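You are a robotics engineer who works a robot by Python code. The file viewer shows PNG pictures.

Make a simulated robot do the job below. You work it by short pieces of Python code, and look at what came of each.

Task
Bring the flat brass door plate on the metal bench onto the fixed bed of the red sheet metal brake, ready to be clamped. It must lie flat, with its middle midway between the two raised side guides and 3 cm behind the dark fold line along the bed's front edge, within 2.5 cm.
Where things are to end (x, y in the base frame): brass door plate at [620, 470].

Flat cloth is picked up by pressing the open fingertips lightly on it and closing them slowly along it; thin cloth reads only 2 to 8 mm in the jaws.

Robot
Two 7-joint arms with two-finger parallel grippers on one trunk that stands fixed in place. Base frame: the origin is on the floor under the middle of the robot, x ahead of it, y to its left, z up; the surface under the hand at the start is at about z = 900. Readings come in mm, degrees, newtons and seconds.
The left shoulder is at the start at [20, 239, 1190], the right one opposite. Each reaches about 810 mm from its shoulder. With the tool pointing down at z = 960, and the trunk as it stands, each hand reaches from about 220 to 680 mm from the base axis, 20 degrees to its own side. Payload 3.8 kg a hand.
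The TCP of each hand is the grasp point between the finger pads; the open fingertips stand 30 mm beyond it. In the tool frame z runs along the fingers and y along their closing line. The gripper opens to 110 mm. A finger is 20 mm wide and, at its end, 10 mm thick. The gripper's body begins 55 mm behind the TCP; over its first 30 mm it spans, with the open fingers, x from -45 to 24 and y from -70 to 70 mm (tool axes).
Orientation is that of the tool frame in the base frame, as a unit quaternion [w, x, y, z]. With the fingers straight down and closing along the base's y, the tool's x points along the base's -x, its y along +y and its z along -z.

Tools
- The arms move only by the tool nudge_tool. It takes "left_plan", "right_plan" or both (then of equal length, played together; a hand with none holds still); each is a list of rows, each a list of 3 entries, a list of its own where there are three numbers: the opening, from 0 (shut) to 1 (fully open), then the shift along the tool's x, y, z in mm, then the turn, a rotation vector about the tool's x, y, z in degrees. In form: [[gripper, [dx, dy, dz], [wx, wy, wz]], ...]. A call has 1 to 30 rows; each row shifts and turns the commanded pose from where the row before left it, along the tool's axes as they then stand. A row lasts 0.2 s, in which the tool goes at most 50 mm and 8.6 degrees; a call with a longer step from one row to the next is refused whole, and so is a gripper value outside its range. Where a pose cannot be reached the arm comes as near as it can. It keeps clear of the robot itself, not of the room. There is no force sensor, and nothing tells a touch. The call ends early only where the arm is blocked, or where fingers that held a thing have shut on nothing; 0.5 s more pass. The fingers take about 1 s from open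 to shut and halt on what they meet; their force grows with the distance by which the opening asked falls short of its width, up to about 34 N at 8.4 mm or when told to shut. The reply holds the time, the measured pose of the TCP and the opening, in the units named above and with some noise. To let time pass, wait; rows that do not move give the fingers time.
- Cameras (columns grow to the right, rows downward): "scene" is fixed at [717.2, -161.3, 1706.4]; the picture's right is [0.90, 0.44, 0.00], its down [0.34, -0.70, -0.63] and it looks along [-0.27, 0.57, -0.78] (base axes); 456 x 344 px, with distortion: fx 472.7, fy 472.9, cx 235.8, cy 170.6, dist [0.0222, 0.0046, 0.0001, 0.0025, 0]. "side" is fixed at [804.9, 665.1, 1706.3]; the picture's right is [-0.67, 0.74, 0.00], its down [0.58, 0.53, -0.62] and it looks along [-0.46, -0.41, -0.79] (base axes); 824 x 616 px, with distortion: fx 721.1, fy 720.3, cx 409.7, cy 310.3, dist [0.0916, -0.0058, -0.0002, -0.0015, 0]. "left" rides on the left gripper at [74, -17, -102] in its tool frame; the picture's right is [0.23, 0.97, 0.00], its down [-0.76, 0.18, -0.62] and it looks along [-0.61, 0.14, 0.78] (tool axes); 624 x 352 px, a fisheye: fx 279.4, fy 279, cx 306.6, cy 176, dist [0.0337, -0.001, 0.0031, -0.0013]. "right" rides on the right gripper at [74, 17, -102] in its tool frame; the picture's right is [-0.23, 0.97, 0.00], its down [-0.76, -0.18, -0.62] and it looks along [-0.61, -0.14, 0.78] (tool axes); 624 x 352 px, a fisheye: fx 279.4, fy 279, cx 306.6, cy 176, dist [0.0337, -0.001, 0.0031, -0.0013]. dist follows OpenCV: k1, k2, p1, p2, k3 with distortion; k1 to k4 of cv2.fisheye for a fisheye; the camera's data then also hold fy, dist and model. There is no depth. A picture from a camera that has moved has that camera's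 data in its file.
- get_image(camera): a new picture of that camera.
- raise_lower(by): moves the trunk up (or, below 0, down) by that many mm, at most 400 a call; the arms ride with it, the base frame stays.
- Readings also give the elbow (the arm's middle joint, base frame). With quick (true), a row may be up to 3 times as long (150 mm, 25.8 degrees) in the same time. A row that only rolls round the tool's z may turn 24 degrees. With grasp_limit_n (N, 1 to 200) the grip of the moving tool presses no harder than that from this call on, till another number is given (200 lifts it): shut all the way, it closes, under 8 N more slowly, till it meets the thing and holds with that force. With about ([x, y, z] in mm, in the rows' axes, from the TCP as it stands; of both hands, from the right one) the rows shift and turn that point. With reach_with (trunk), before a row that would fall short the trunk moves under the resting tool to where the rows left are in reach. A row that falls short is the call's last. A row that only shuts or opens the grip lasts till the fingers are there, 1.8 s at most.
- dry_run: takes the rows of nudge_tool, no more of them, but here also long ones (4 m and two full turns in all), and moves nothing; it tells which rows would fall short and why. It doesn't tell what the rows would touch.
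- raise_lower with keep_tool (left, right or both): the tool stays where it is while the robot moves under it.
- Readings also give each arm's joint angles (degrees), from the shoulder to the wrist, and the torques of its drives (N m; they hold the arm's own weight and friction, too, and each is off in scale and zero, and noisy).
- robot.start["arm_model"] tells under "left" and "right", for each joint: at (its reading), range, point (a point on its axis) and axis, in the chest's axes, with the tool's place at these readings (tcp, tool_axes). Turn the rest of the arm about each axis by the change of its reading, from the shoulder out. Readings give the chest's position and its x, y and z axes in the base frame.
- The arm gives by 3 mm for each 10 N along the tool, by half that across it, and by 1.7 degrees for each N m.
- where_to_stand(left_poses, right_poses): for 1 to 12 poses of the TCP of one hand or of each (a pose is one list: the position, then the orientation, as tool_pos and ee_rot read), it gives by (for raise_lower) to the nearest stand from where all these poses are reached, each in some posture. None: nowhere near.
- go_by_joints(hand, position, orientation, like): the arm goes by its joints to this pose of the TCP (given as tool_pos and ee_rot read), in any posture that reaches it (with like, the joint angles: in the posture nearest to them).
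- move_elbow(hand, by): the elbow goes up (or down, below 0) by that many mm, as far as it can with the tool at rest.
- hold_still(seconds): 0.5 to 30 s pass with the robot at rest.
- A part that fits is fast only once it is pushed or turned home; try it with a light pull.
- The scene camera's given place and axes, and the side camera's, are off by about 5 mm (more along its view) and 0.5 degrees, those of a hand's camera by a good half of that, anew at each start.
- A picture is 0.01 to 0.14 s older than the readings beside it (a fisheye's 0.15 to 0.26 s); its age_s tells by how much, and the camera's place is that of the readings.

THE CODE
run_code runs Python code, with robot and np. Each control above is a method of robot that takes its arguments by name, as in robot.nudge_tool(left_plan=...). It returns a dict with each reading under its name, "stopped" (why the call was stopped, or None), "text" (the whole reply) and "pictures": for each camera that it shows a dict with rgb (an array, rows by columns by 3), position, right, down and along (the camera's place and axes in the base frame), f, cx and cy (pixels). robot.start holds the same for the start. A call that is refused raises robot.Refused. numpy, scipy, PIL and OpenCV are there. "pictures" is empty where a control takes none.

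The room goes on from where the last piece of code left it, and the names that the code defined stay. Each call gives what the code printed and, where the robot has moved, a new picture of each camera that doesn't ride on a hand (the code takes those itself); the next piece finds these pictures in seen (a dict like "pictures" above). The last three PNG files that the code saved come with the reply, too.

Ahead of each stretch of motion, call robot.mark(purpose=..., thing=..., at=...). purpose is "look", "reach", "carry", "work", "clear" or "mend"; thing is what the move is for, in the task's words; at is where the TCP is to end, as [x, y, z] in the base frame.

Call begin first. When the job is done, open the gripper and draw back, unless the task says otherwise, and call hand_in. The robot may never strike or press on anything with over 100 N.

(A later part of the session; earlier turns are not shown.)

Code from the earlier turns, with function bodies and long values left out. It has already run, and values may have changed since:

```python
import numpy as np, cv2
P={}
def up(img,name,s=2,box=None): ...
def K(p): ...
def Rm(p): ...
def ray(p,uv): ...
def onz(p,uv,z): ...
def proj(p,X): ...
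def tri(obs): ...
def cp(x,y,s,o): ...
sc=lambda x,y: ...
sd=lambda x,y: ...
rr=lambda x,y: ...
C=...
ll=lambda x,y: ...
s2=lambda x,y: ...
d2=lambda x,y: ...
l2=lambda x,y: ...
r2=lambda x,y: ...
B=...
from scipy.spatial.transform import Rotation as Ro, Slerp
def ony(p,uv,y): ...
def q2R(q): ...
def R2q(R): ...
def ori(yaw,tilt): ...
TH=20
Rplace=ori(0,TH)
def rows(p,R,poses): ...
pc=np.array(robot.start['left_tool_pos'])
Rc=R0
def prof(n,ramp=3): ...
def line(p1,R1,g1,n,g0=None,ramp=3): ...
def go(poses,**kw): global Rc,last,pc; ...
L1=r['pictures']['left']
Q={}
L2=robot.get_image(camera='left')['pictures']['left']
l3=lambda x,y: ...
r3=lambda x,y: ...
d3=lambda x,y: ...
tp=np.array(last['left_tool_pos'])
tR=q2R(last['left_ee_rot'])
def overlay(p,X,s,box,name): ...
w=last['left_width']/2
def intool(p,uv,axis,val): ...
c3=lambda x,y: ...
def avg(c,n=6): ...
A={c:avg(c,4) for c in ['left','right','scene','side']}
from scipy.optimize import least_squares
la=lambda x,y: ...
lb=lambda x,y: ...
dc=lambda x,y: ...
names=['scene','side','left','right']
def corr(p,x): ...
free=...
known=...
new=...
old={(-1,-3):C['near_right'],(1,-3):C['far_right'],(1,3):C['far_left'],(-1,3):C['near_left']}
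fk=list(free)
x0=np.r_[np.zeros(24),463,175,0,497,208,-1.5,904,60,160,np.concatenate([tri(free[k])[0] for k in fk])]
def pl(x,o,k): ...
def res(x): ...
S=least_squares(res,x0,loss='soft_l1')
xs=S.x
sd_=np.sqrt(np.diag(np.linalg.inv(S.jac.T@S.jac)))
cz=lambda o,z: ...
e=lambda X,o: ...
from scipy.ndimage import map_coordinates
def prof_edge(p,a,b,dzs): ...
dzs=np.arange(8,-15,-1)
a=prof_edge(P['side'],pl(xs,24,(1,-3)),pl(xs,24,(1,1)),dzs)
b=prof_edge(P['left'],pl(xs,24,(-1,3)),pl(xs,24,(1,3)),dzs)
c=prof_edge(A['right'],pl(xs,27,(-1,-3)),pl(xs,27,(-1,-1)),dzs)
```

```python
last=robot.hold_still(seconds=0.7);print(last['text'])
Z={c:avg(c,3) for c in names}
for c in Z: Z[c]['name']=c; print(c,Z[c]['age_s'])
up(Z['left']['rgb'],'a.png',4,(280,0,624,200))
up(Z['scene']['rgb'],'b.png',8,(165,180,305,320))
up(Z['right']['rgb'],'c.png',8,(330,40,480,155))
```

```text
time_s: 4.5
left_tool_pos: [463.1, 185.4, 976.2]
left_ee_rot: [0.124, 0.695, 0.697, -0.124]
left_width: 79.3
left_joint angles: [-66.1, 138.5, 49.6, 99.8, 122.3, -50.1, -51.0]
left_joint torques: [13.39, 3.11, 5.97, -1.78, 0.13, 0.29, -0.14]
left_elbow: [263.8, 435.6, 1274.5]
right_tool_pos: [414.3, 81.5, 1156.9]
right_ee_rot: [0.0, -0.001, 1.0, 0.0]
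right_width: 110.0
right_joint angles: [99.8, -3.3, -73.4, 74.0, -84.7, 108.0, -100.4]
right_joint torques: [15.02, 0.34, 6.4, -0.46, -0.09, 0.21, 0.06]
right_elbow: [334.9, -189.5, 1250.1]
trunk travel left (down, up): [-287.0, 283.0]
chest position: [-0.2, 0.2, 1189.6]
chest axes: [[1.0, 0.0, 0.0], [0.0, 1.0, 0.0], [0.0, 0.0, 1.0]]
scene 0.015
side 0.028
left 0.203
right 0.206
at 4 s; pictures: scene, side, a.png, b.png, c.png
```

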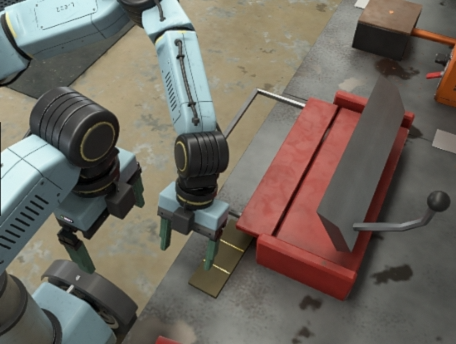

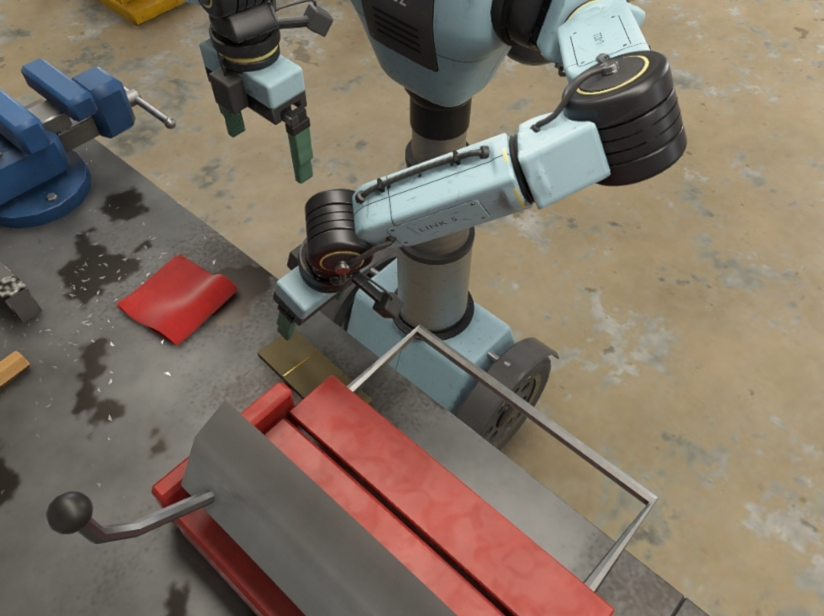

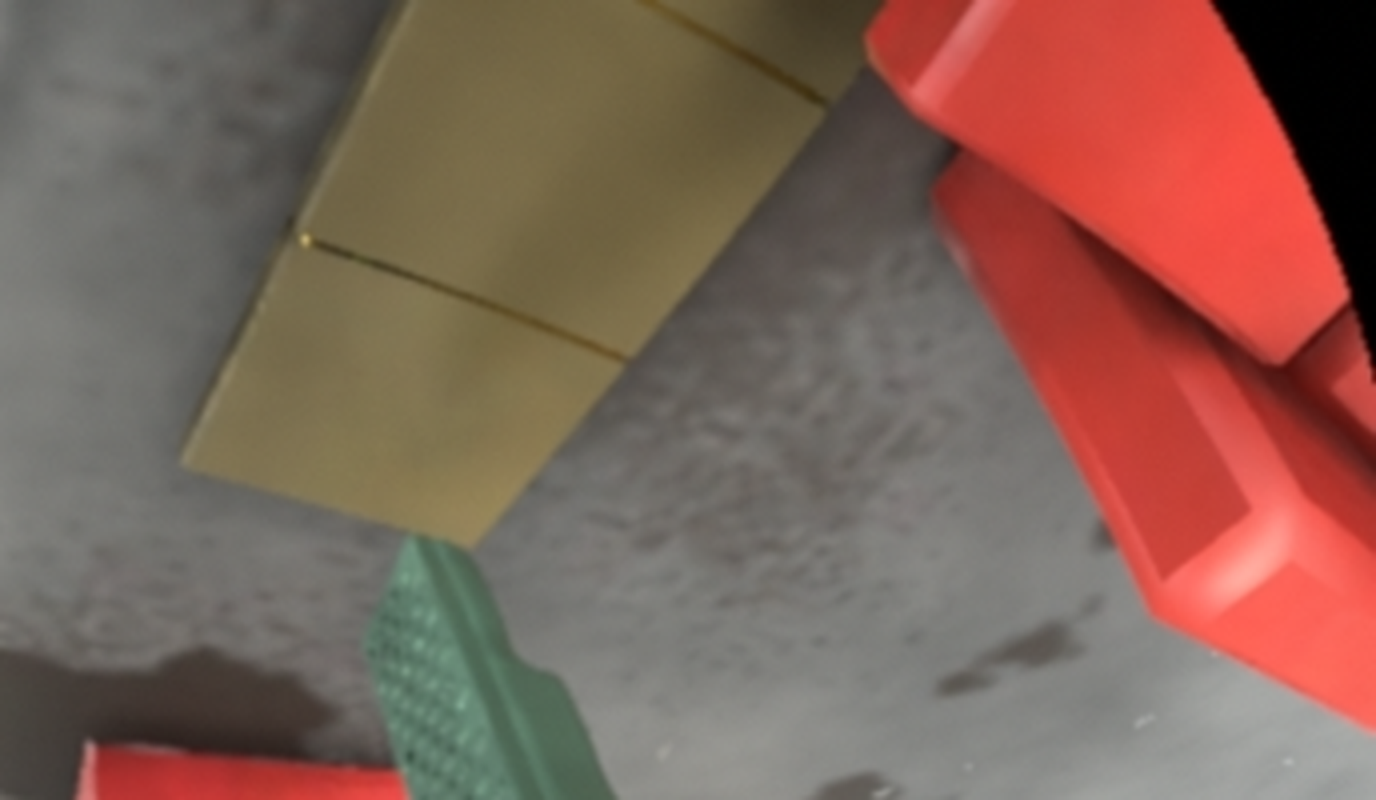

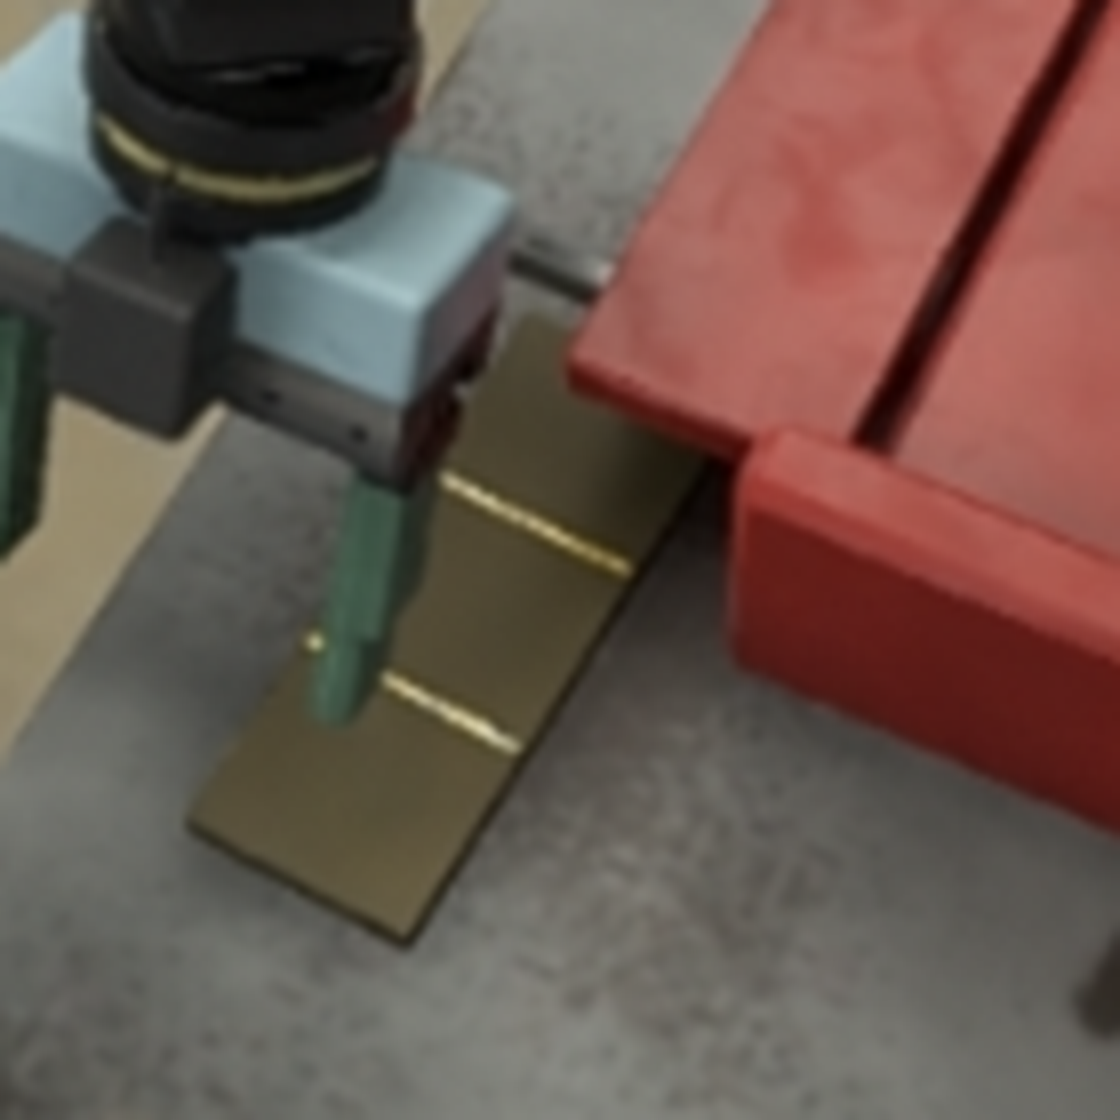

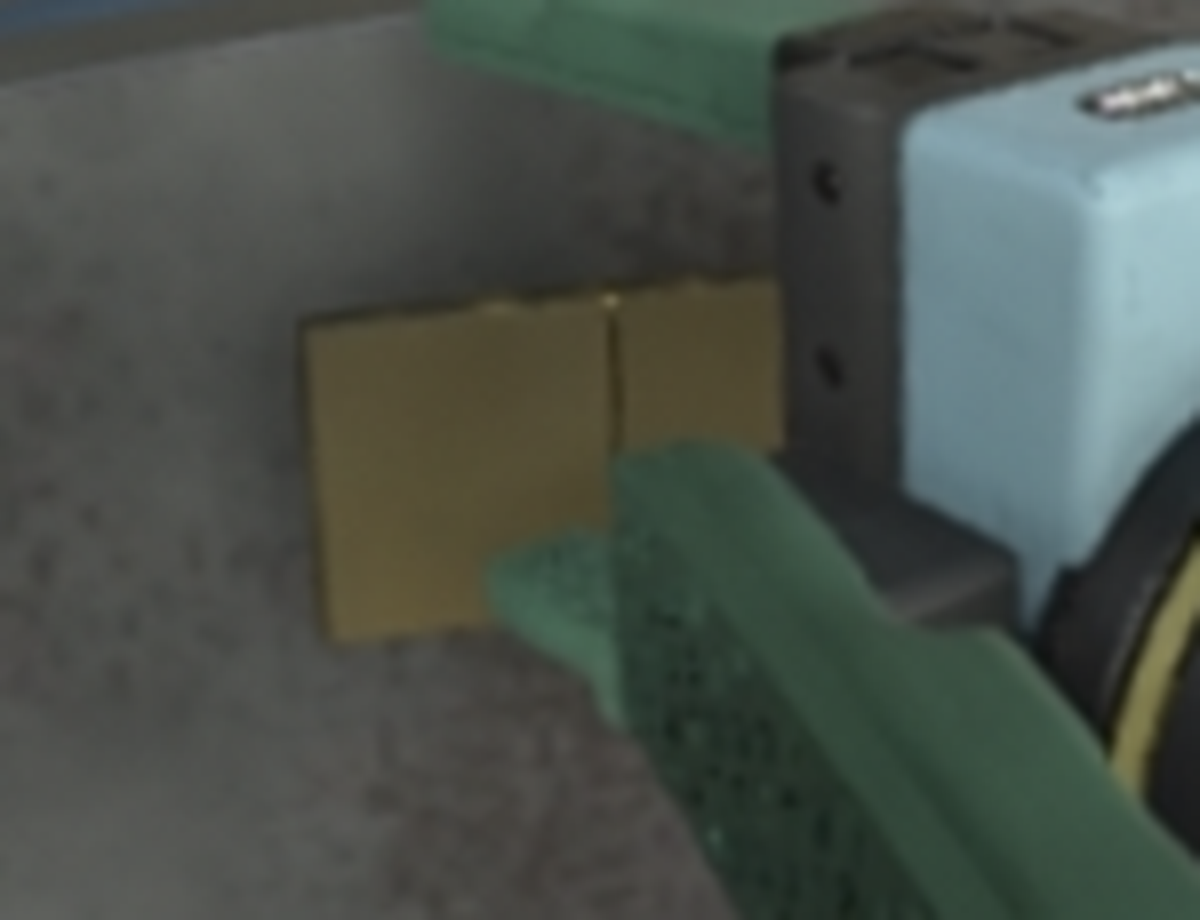

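```python
lz=lambda x,y:(Z['left'],cp(x,y,4,(280,0)))
rz=lambda x,y:(Z['right'],cp(x,y,8,(330,40)))
new={(-1,-3):[lz(182,466),rz(303,326),c3(347,900)],(1,-3):[lz(474,551),rz(328,645),d3(122,438),c3(567,1020)],
(-1,-1):[lz(299,238),rz(610,296)],(1,-1):[lz(629,361),d3(297,601),c3(683,832)],
(1,1):[lz(830,105),c3(793,653)],(-1,3):[d3(925,765)]}
free['leaf_nr']=[c3(728,440),dc(1150,28),lz(925,112)]
free['leaf_fr']=[dc(897,250),lz(1280,368)]
free['guide_top_in']=[lz(1291,562),dc(893,115)]
free['bed_fr']=[lz(1330,385),dc(862,293)]
S=least_squares(res,xs,loss='soft_l1');xs=S.x;sd_=np.sqrt(np.diag(np.linalg.inv(S.jac.T@S.jac)))
print(xs[:24].reshape(4,6));print(xs[24:33],sd_[24:33]);print(np.sqrt(np.mean(res(xs)**2)))
for i,k in enumerate(fk): print(k,xs[33+3*i:36+3*i],sd_[33+3*i:36+3*i])
print('leaf nl',tri([(corr(p,xs),u) for p,u in B['leaf_nl']]),'guide foot',cz(lz(932,200),900),cz(c3(893,740),900))
print('guide front face top corners',cz(lz(1250,507),980),cz(lz(1165,582),980))
```

```text
[[ 2.68  0.04 -9.74  0.04  0.3  -0.59]
 [-2.86  1.72  4.22 -0.28 -0.03 -0.19]
 [-1.35 -0.88 -0.3  -0.11 -0.21 -0.23]
 [ 0.54  2.08  1.4  -0.07 -0.04  0.09]]
[464.44 174.43   0.   512.4  226.49  -3.09 907.13  59.62 159.8 ] [0.48 0.52 0.25 0.47 0.48 0.24 0.71 0.36 0.63]
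0.6009638136779322
handle_r [388.31 299.1  951.75] [0.9  0.94 1.51]
handle_l [386.75 638.87 949.44] [1.75 1.83 2.67]
beam_edge [ 654.43  278.95 1082.12] [1.36 1.54 2.28]
beam_back [ 728.22  280.15 1008.64] [1.41 1.64 2.57]
knob [ 813.83  319.53 1160.65] [1.59 1.88 2.37]
leaf_nr [516.33 270.08 958.67] [0.88 0.63 1.16]
leaf_fr [584.81 270.63 958.97] [1.25 0.79 1.01]
guide_top_in [573.32 261.45 985.56] [1.34 0.75 0.89]
bed_fr [595.7  273.42 959.11] [1.2  0.8  0.96]
leaf nl (array([515.2, 669.2, 954.4]), array([0.4, 0.4])) guide foot [574.9  244.43 900.  ] [573.12 245.05 900.  ]
guide front face top corners [568.13 261.37 980.  ] [569.22 247.63 980.  ]
at 4 s; pictures: none, as the robot has not moved
```

```python
Rpick=ori(-93.1,TH)
robot.mark(purpose='reach',thing='brass door plate',at=[506,231,932])
go(line([506.2,231.3,947],Rpick,0.72,6,ramp=2))
def avg(c,n=3):
    ps=[robot.get_image(camera=c)['pictures'][c] for i in range(n+1)][1:]
    p=dict(ps[-1]);p['rgb']=np.mean([q['rgb'] for q in ps],0).round().astype(np.uint8);p['name']=c;return p
Y={c:avg(c) for c in ['left','scene','right']}
plpts=[pl(xs,27,(a,b)) for a in(-1,1) for b in(-3,-1,1,3)]
overlay(corr(Y['left'],xs),plpts+[[570,268,985],[570,244,985],[570,244,900]],2.5,(0,0,624,352),'a.png')
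overlay(corr(Y['scene'],xs),plpts,8,(175,170,315,310),'b.png')
```

```text
time_s: 5.9
left_tool_pos: [505.9, 232.0, 946.2]
left_ee_rot: [0.122, 0.714, 0.678, -0.128]
left_width: 79.3
left_joint angles: [-66.5, 144.1, 38.3, 85.0, 139.8, -49.1, -74.8]
left_joint torques: [15.12, 3.9, 5.2, -2.42, 0.15, 0.29, -0.09]
left_elbow: [279.6, 414.6, 1275.9]
right_tool_pos: [414.3, 81.6, 1156.7]
right_ee_rot: [0.0, -0.001, 1.0, 0.0]
right_width: 110.0
right_joint angles: [99.8, -3.3, -73.4, 74.0, -84.7, 108.0, -100.4]
right_joint torques: [15.21, 0.23, 6.83, -0.61, -0.01, 0.32, 0.04]
right_elbow: [334.9, -189.5, 1250.1]
left joints allow a turn about the tool's z of: [90.0, -250.0]
trunk travel left (down, up): [-287.0, 283.0]
chest position: [-0.2, 0.2, 1189.4]
chest axes: [[1.0, 0.0, 0.0], [0.0, 1.0, 0.0], [0.0, 0.0, 1.0]]
cmd [506.2 231.3 947. ] err [-0.3  0.7 -0.8] rot err (base) [-0.36 -0.02  0.14]
at 6 s; pictures: scene, side, a.png, b.png
```

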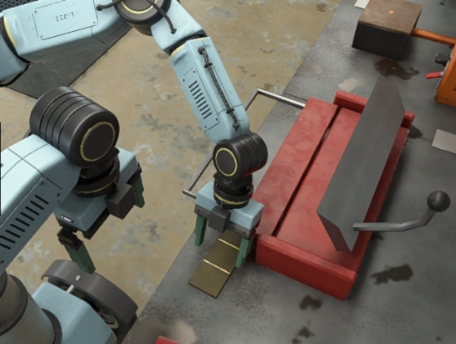

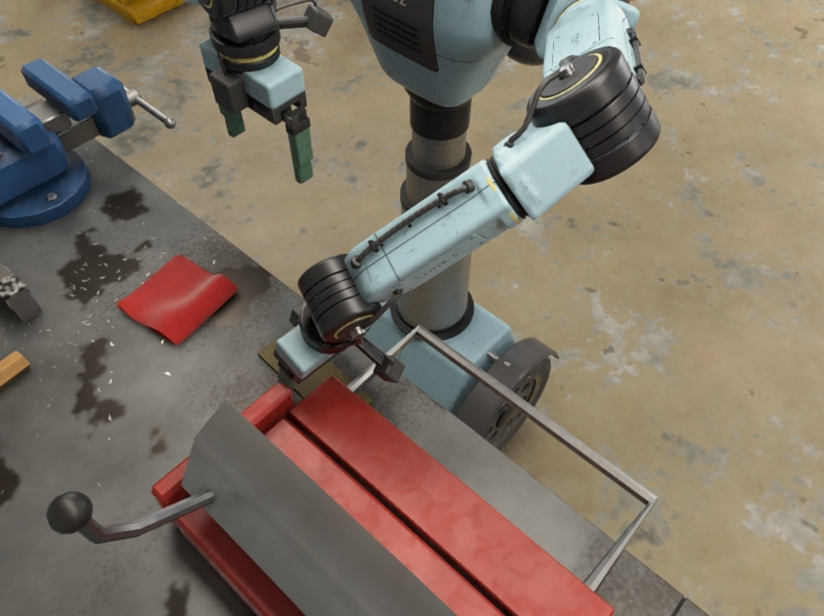

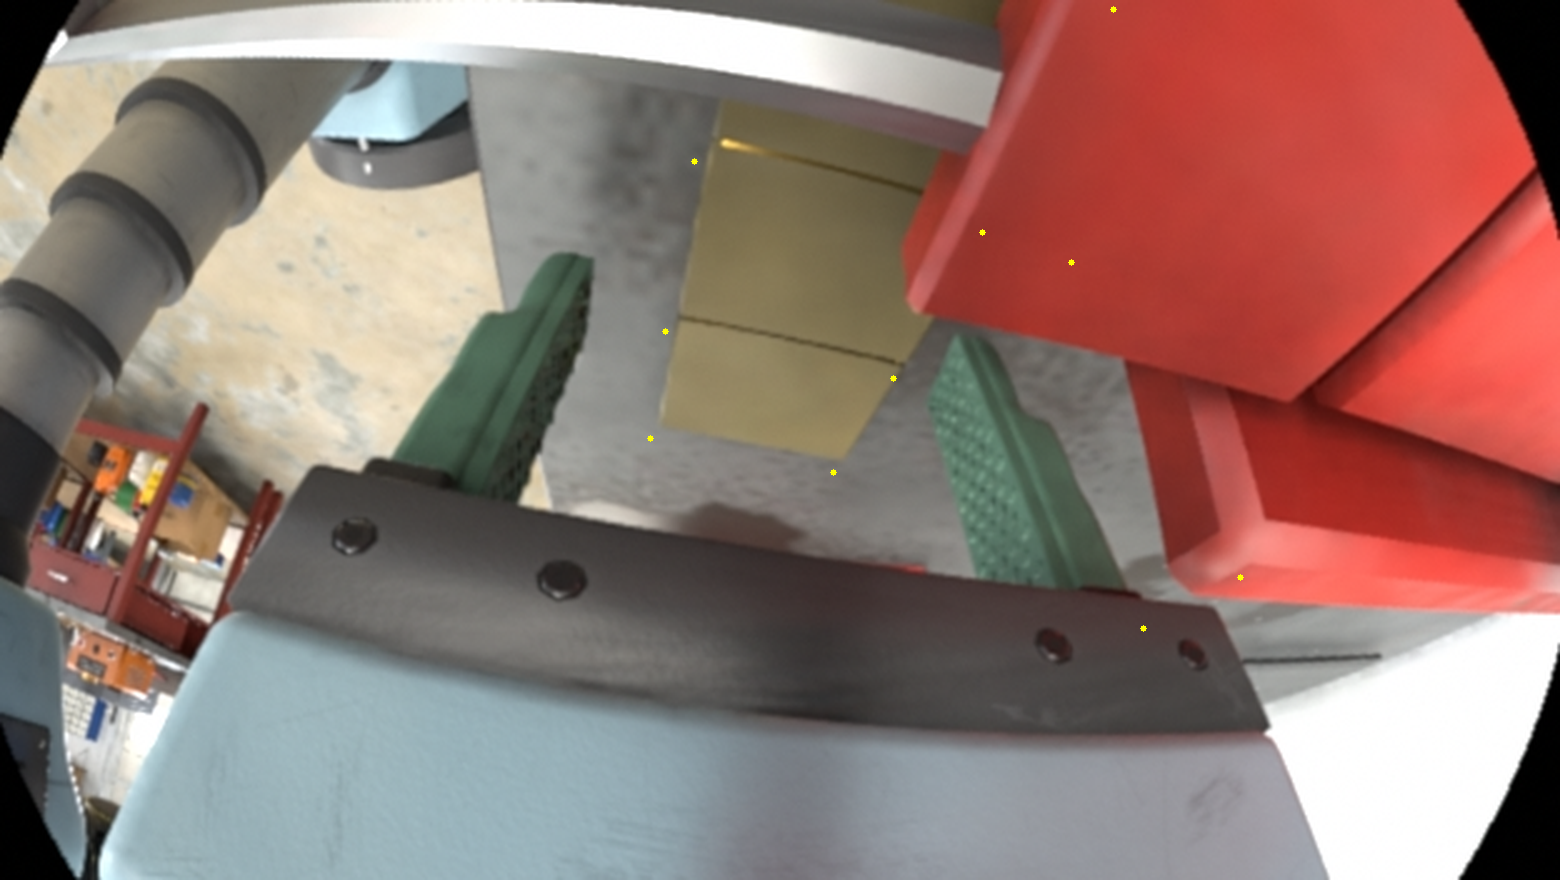

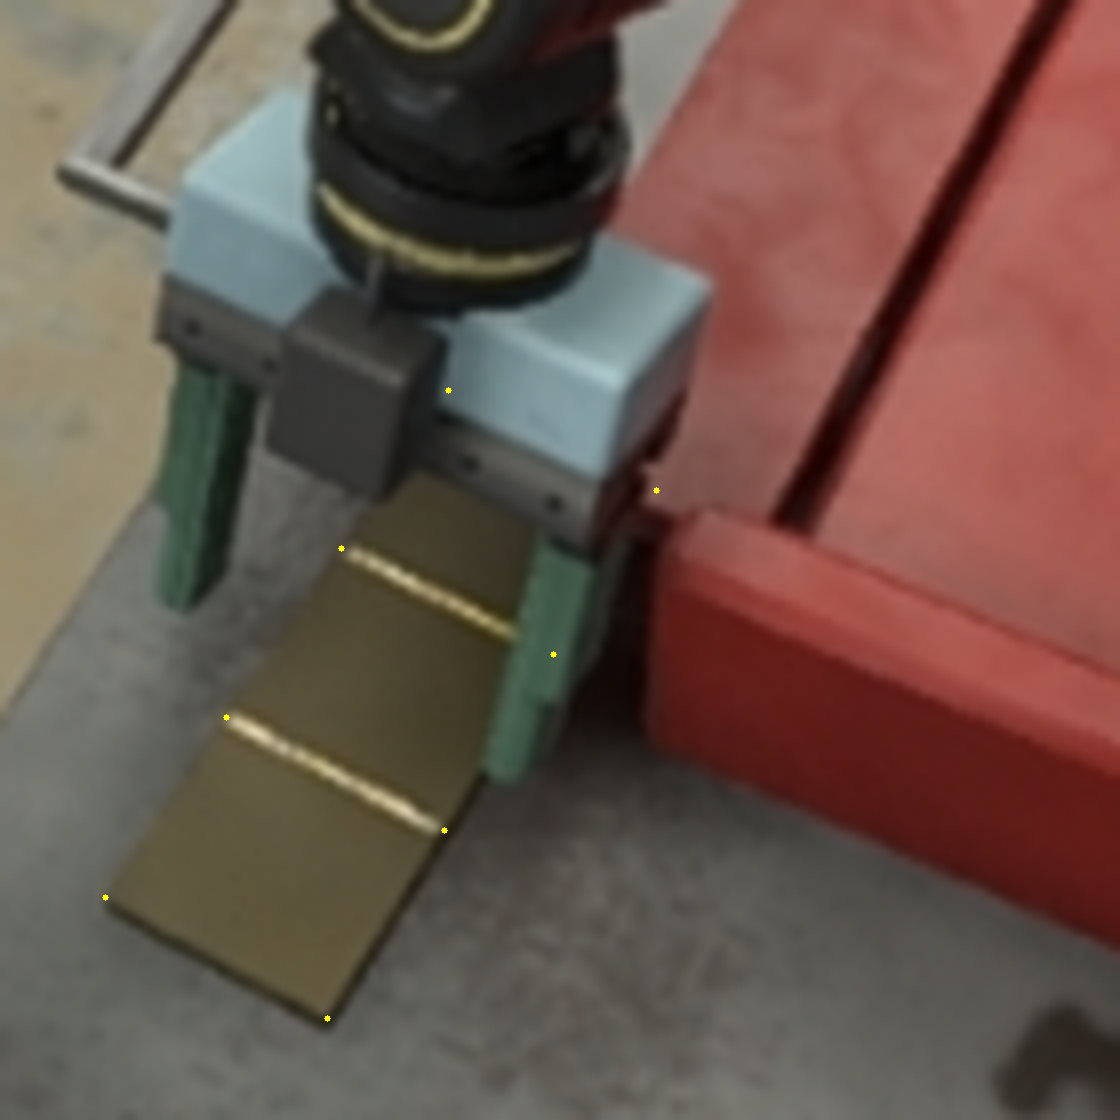

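```python
n=avg('left',1)
d=np.abs(cv2.GaussianBlur(n['rgb'],(7,7),2).astype(float)-cv2.GaussianBlur(Y['left']['rgb'],(7,7),2)).mean();print(d)
if d<3:
    last=robot.hold_still(seconds=0.5);print(last['left_tool_pos'],last['left_ee_rot'],last['left_joint torques'])
Y['left']=avg('left')
overlay(corr(Y['left'],xs),plpts+[[570,268,985],[570,244,985],[570,244,900]],2.5,(0,0,624,352),'a.png')
```

```text
9.714009081196581
at 6 s; pictures: a.png
```

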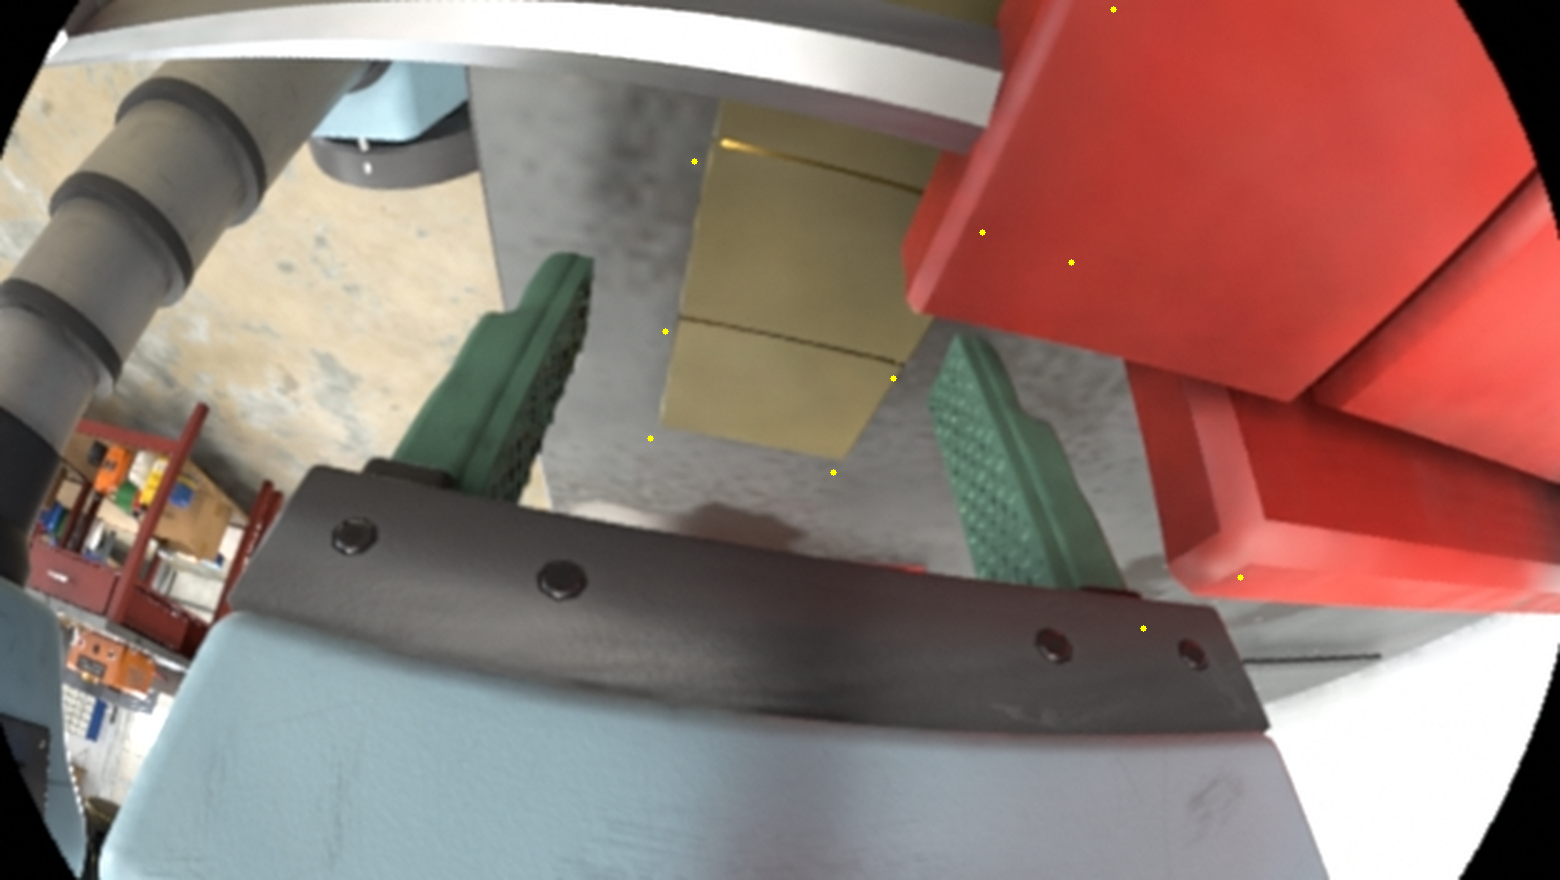

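```python
last=robot.hold_still(seconds=0.5);print(last['left_tool_pos'],last['left_ee_rot'],last['left_joint torques'])
Y['left']=avg('left')
overlay(corr(Y['left'],xs),plpts+[[570,268,985],[570,244,985],[570,244,900]],2.5,(0,0,624,352),'a.png')
```

```text
[505.8, 231.8, 946.6] [0.121, 0.714, 0.678, -0.127] [14.71, 2.88, 5.27, -2.61, 0.12, 0.22, -0.11]
at 6 s; pictures: scene, side, a.png
```

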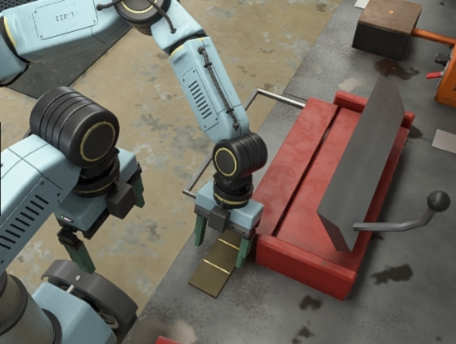

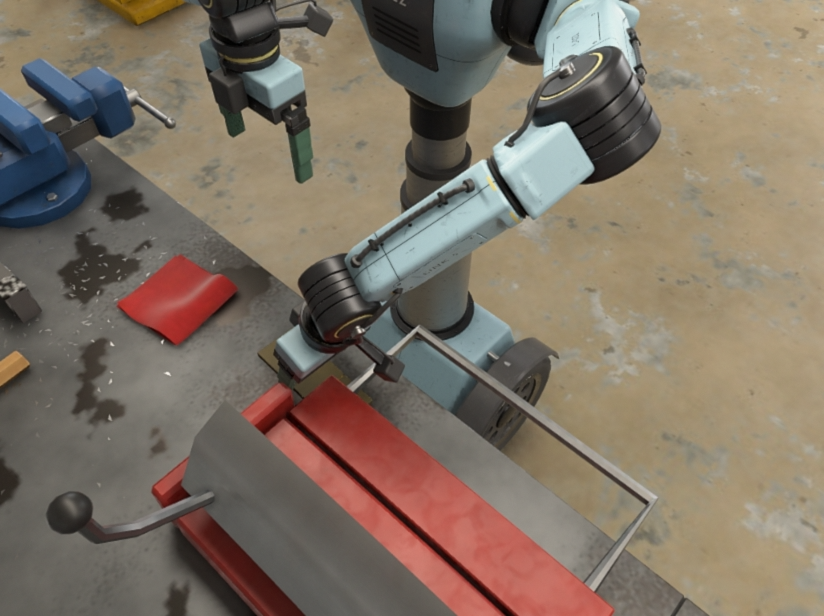

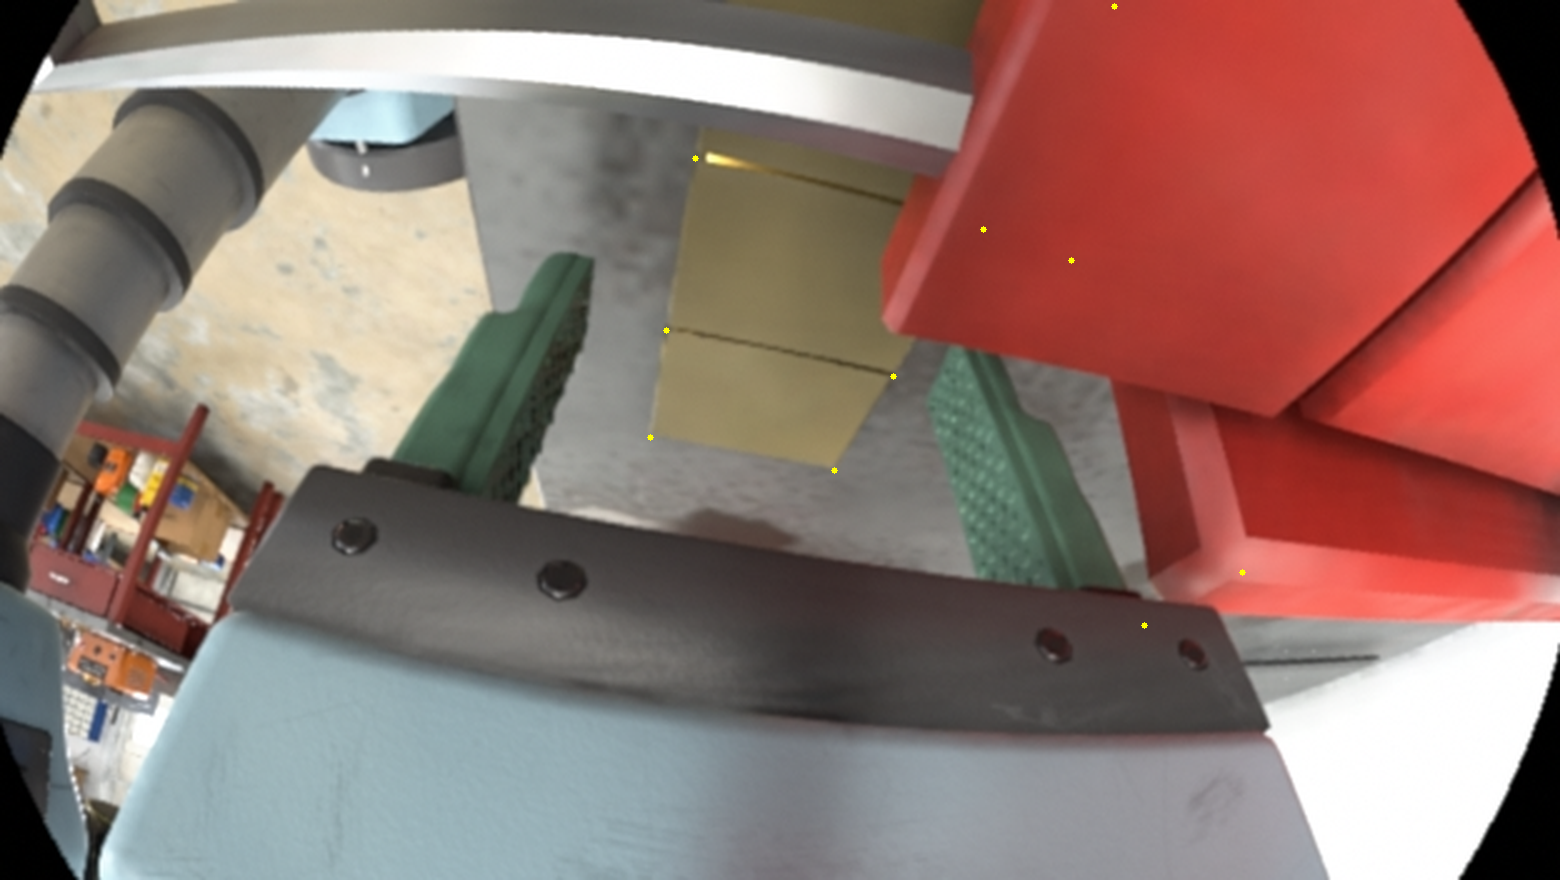

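```python
ly=lambda x,y:(corr(Y['left'],xs),cp(x,y,2.5,(0,0)))
cc=lambda o:(corr(o[0],xs),o[1])
g1=tri([ly(1200,545),cc(lz(1250,507))]);print('guide face',g1,tri([ly(1247,564),cc(lz(1291,562))]))
print('plate',tri([ly(893,376),cc(lz(629,361))]),tri([ly(667,329),cc(lz(299,238))]))
print('leaf',tri([ly(1275,416),cc(lz(1280,368))]),'bed',tri([ly(1303,410),cc(lz(1330,385))]))
if g1[0][0]>567:
    go(line([506.5,231.3,932.6],Rpick,0.72,4,ramp=2))
    if not last['stopped'] and abs(last['left_tool_pos'][2]-932.6)<1.8:
        go([(pc,Rc,0.0)])
    G=avg('left');up(G['rgb'],'a.png',2.5)
    up(avg('scene')['rgb'],'b.png',8,(175,170,315,310))
```

```text
guide face (array([569.9, 260.8, 978.2]), array([0.7, 0.7])) (array([581.8, 259.2, 980.1]), array([1.2, 1.2]))
plate (array([540.8, 197.8, 906.7]), array([0.1, 0.1])) (array([481.4, 201.3, 906.7]), array([0.2, 0.2]))
leaf (array([585.4, 270.4, 957.7]), array([0.8, 0.8])) bed (array([589.2, 274.2, 960. ]), array([2.5, 2.5]))
time_s: 7.7
left_tool_pos: [507.3, 232.0, 932.4]
left_ee_rot: [0.121, 0.714, 0.678, -0.127]
left_width: 79.3
left_joint angles: [-66.5, 146.5, 34.1, 84.6, 144.3, -45.9, -78.2]
left_joint torques: [14.35, 3.27, 5.26, -2.93, 0.13, 0.15, -0.09]
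left_elbow: [284.6, 403.7, 1275.7]
right_tool_pos: [414.3, 81.7, 1156.9]
right_ee_rot: [0.0, -0.001, 1.0, 0.0]
right_width: 110.0
right_joint angles: [99.9, -3.3, -73.3, 74.0, -84.6, 108.0, -100.4]
right_joint torques: [15.23, 0.07, 6.5, -0.41, -0.07, 0.22, 0.09]
right_elbow: [334.9, -189.5, 1250.1]
left joints allow a turn about the tool's z of: [90.0, -250.0]
trunk travel left (down, up): [-287.0, 283.0]
chest position: [0.9, -0.3, 1188.9]
chest axes: [[1.0, 0.0, 0.0], [0.0, 1.0, -0.0002], [0.0, 0.0002, 1.0]]
cmd [506.5 231.3 932.6] err [ 0.8  0.7 -0.2] rot err (base) [-0.2  -0.02  0.14]
time_s: 8.9
left_tool_pos: [507.5, 231.8, 932.6]
left_ee_rot: [0.122, 0.714, 0.678, -0.126]
left_width: 59.6
left_joint angles: [-66.5, 146.4, 34.2, 84.6, 144.2, -45.9, -78.2]
left_joint torques: [14.63, 3.09, 5.05, -2.42, 0.16, 0.38, -0.07]
left_elbow: [284.6, 403.7, 1275.7]
right_tool_pos: [414.3, 81.5, 1156.9]
right_ee_rot: [0.0, -0.001, 1.0, 0.0]
right_width: 110.0
right_joint angles: [99.9, -3.3, -73.3, 74.0, -84.6, 108.0, -100.4]
right_joint torques: [15.08, 0.52, 6.68, -0.26, -0.04, 0.22, 0.08]
right_elbow: [334.9, -189.5, 1250.1]
left joints allow a turn about the tool's z of: [90.0, -250.0]
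trunk travel left (down, up): [-287.0, 283.0]
chest position: [0.9, -0.5, 1188.9]
chest axes: [[1.0, 0.0, 0.0], [0.0, 1.0, 0.0], [0.0, 0.0, 1.0]]
cmd [506.5 231.3 932.6] err [1.  0.5 0. ] rot err (base) [-0.21 -0.18  0.17]
at 9 s; pictures: scene, side, a.png, b.png
```

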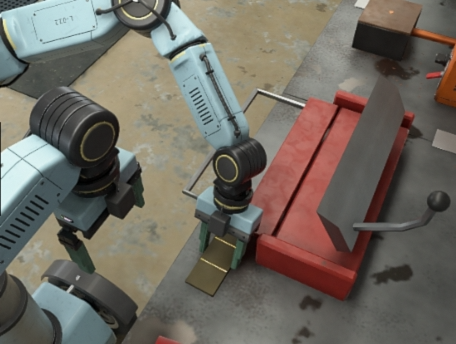

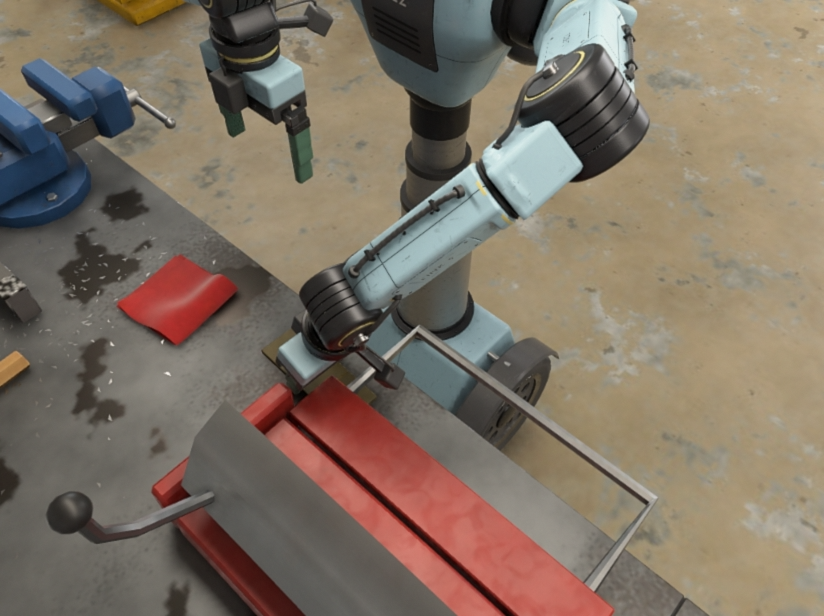

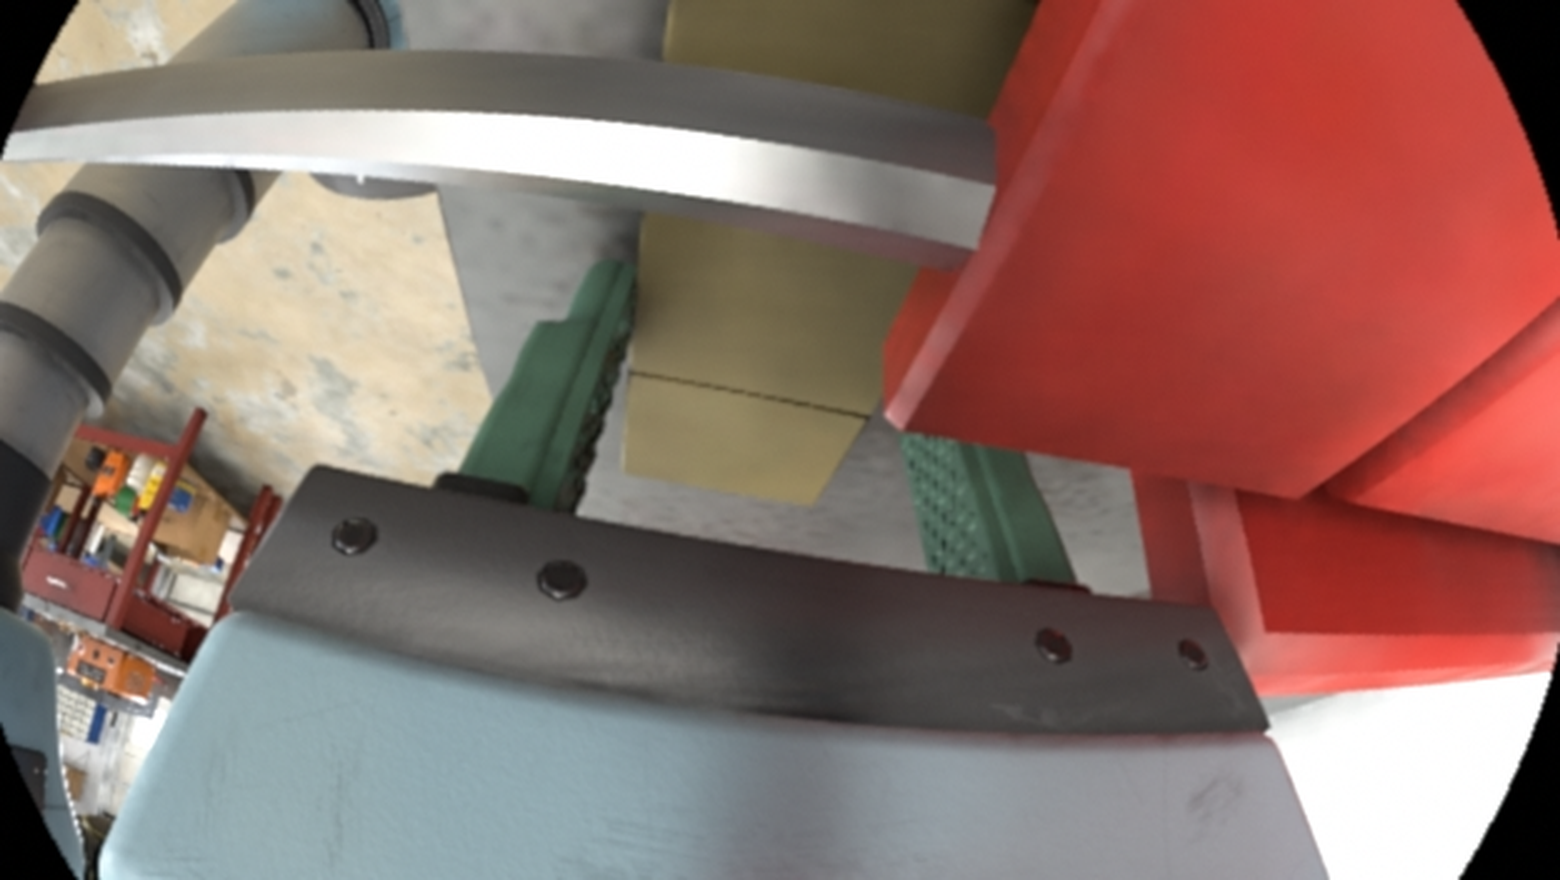

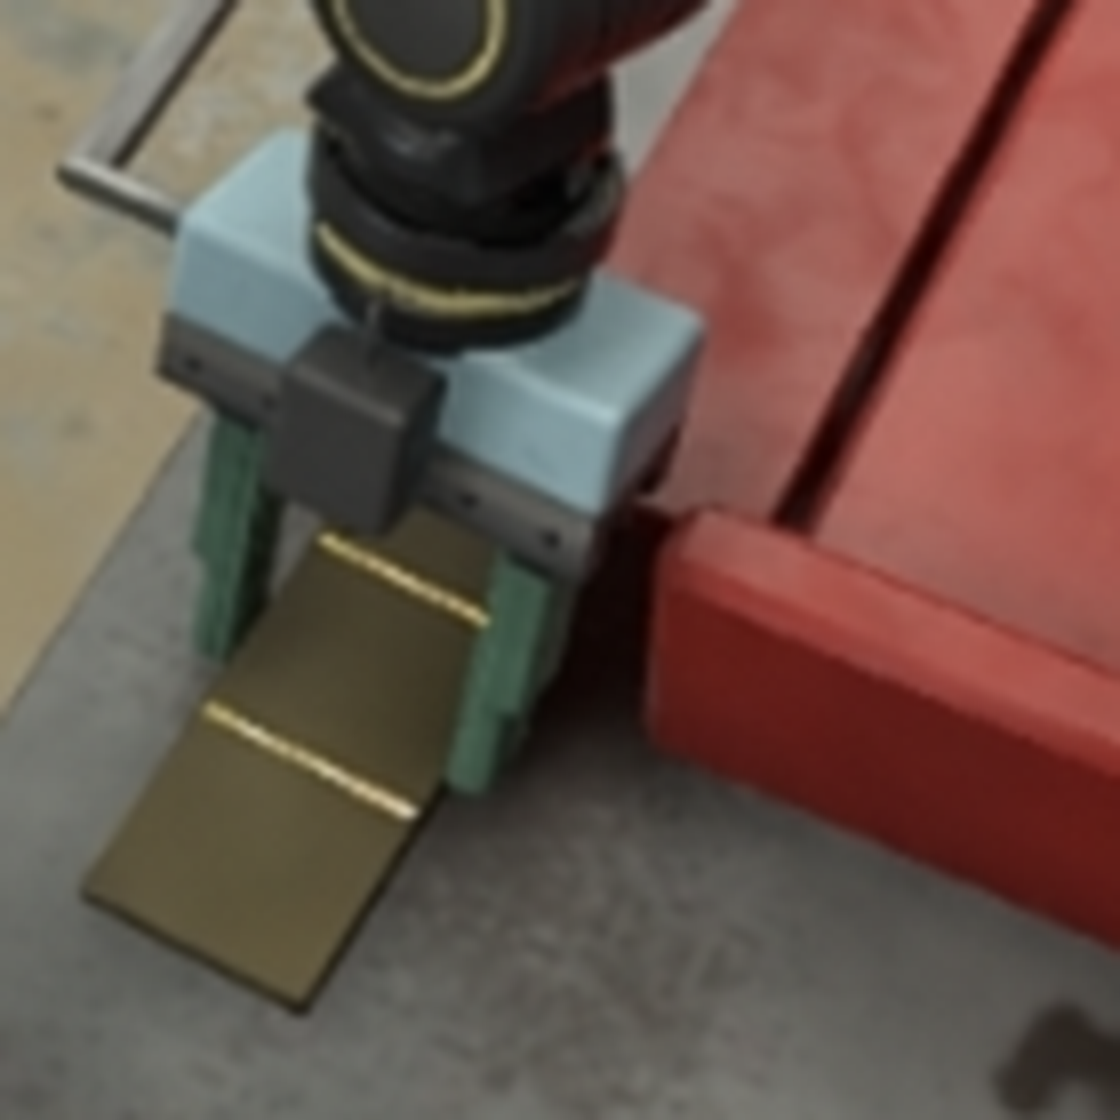

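```python
from scipy.interpolate import CubicSpline, PchipInterpolator
def spline(wps,n,g,ramp=2,wy=3.0):
    W=np.array(wps,float) # x,y,z,yaw
    d=np.r_[0,np.cumsum(np.linalg.norm(np.diff(W*[1,1,1,wy],axis=0),axis=1))]
    f=PchipInterpolator(d/d[-1],W)
    return [(f(min(t,1))[:3],ori(f(min(t,1))[3],TH),g) for t in prof(n,ramp)]
p1=spline([[*pc,-93.1],[503,225,941,-93.1],[494,203,949,-92.5],[483,182,960,-91]],7,0)
p2=spline([[483,182,960,-91],[478,182,1005,-86],[483,240,1030,-68],[515,390,1028,-20],[560,470,1010,0]],20,0)
d=robot.dry_run(left_plan=rows(pc,Rc,p1+p2+[([614,470,993],Rplace,0)]))['text'];print(d)
if 'every row' in d:
    robot.mark(purpose='carry',thing='brass door plate',at=[614,470,993])
    go(p1)
    G2=avg('left');up(G2['rgb'],'a.png',2.5)
    up(avg('scene')['rgb'],'b.png',8,(150,180,290,320))
```

```text
every row is in reach
time_s: 10.7
left_tool_pos: [483.1, 181.7, 961.8]
left_ee_rot: [0.124, 0.703, 0.689, -0.124]
left_width: 59.6
left_joint angles: [-64.2, 145.7, 41.1, 94.0, 133.4, -45.1, -60.7]
left_joint torques: [16.09, 2.97, 7.02, -2.97, 0.33, 0.43, -0.17]
left_elbow: [276.9, 402.7, 1288.0]
right_tool_pos: [414.7, 81.6, 1156.6]
right_ee_rot: [0.0, -0.001, 1.0, 0.0]
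right_width: 110.0
right_joint angles: [99.8, -3.3, -73.4, 74.1, -84.7, 108.0, -100.4]
right_joint torques: [14.77, 0.38, 6.72, -0.81, -0.02, 0.29, 0.07]
right_elbow: [334.9, -189.5, 1250.1]
left joints allow a turn about the tool's z of: [110.0, -230.0]
trunk travel left (down, up): [-287.0, 283.0]
chest position: [1.4, 0.1, 1190.6]
chest axes: [[1.0, 0.0, -0.0004], [0.0, 1.0, 0.0], [0.0004, 0.0, 1.0]]
cmd [483. 182. 960.] err [ 0.1 -0.3  1.8] rot err (base) [-0.21 -0.2  -0.12]
at 11 s; pictures: scene, side, a.png, b.png
```

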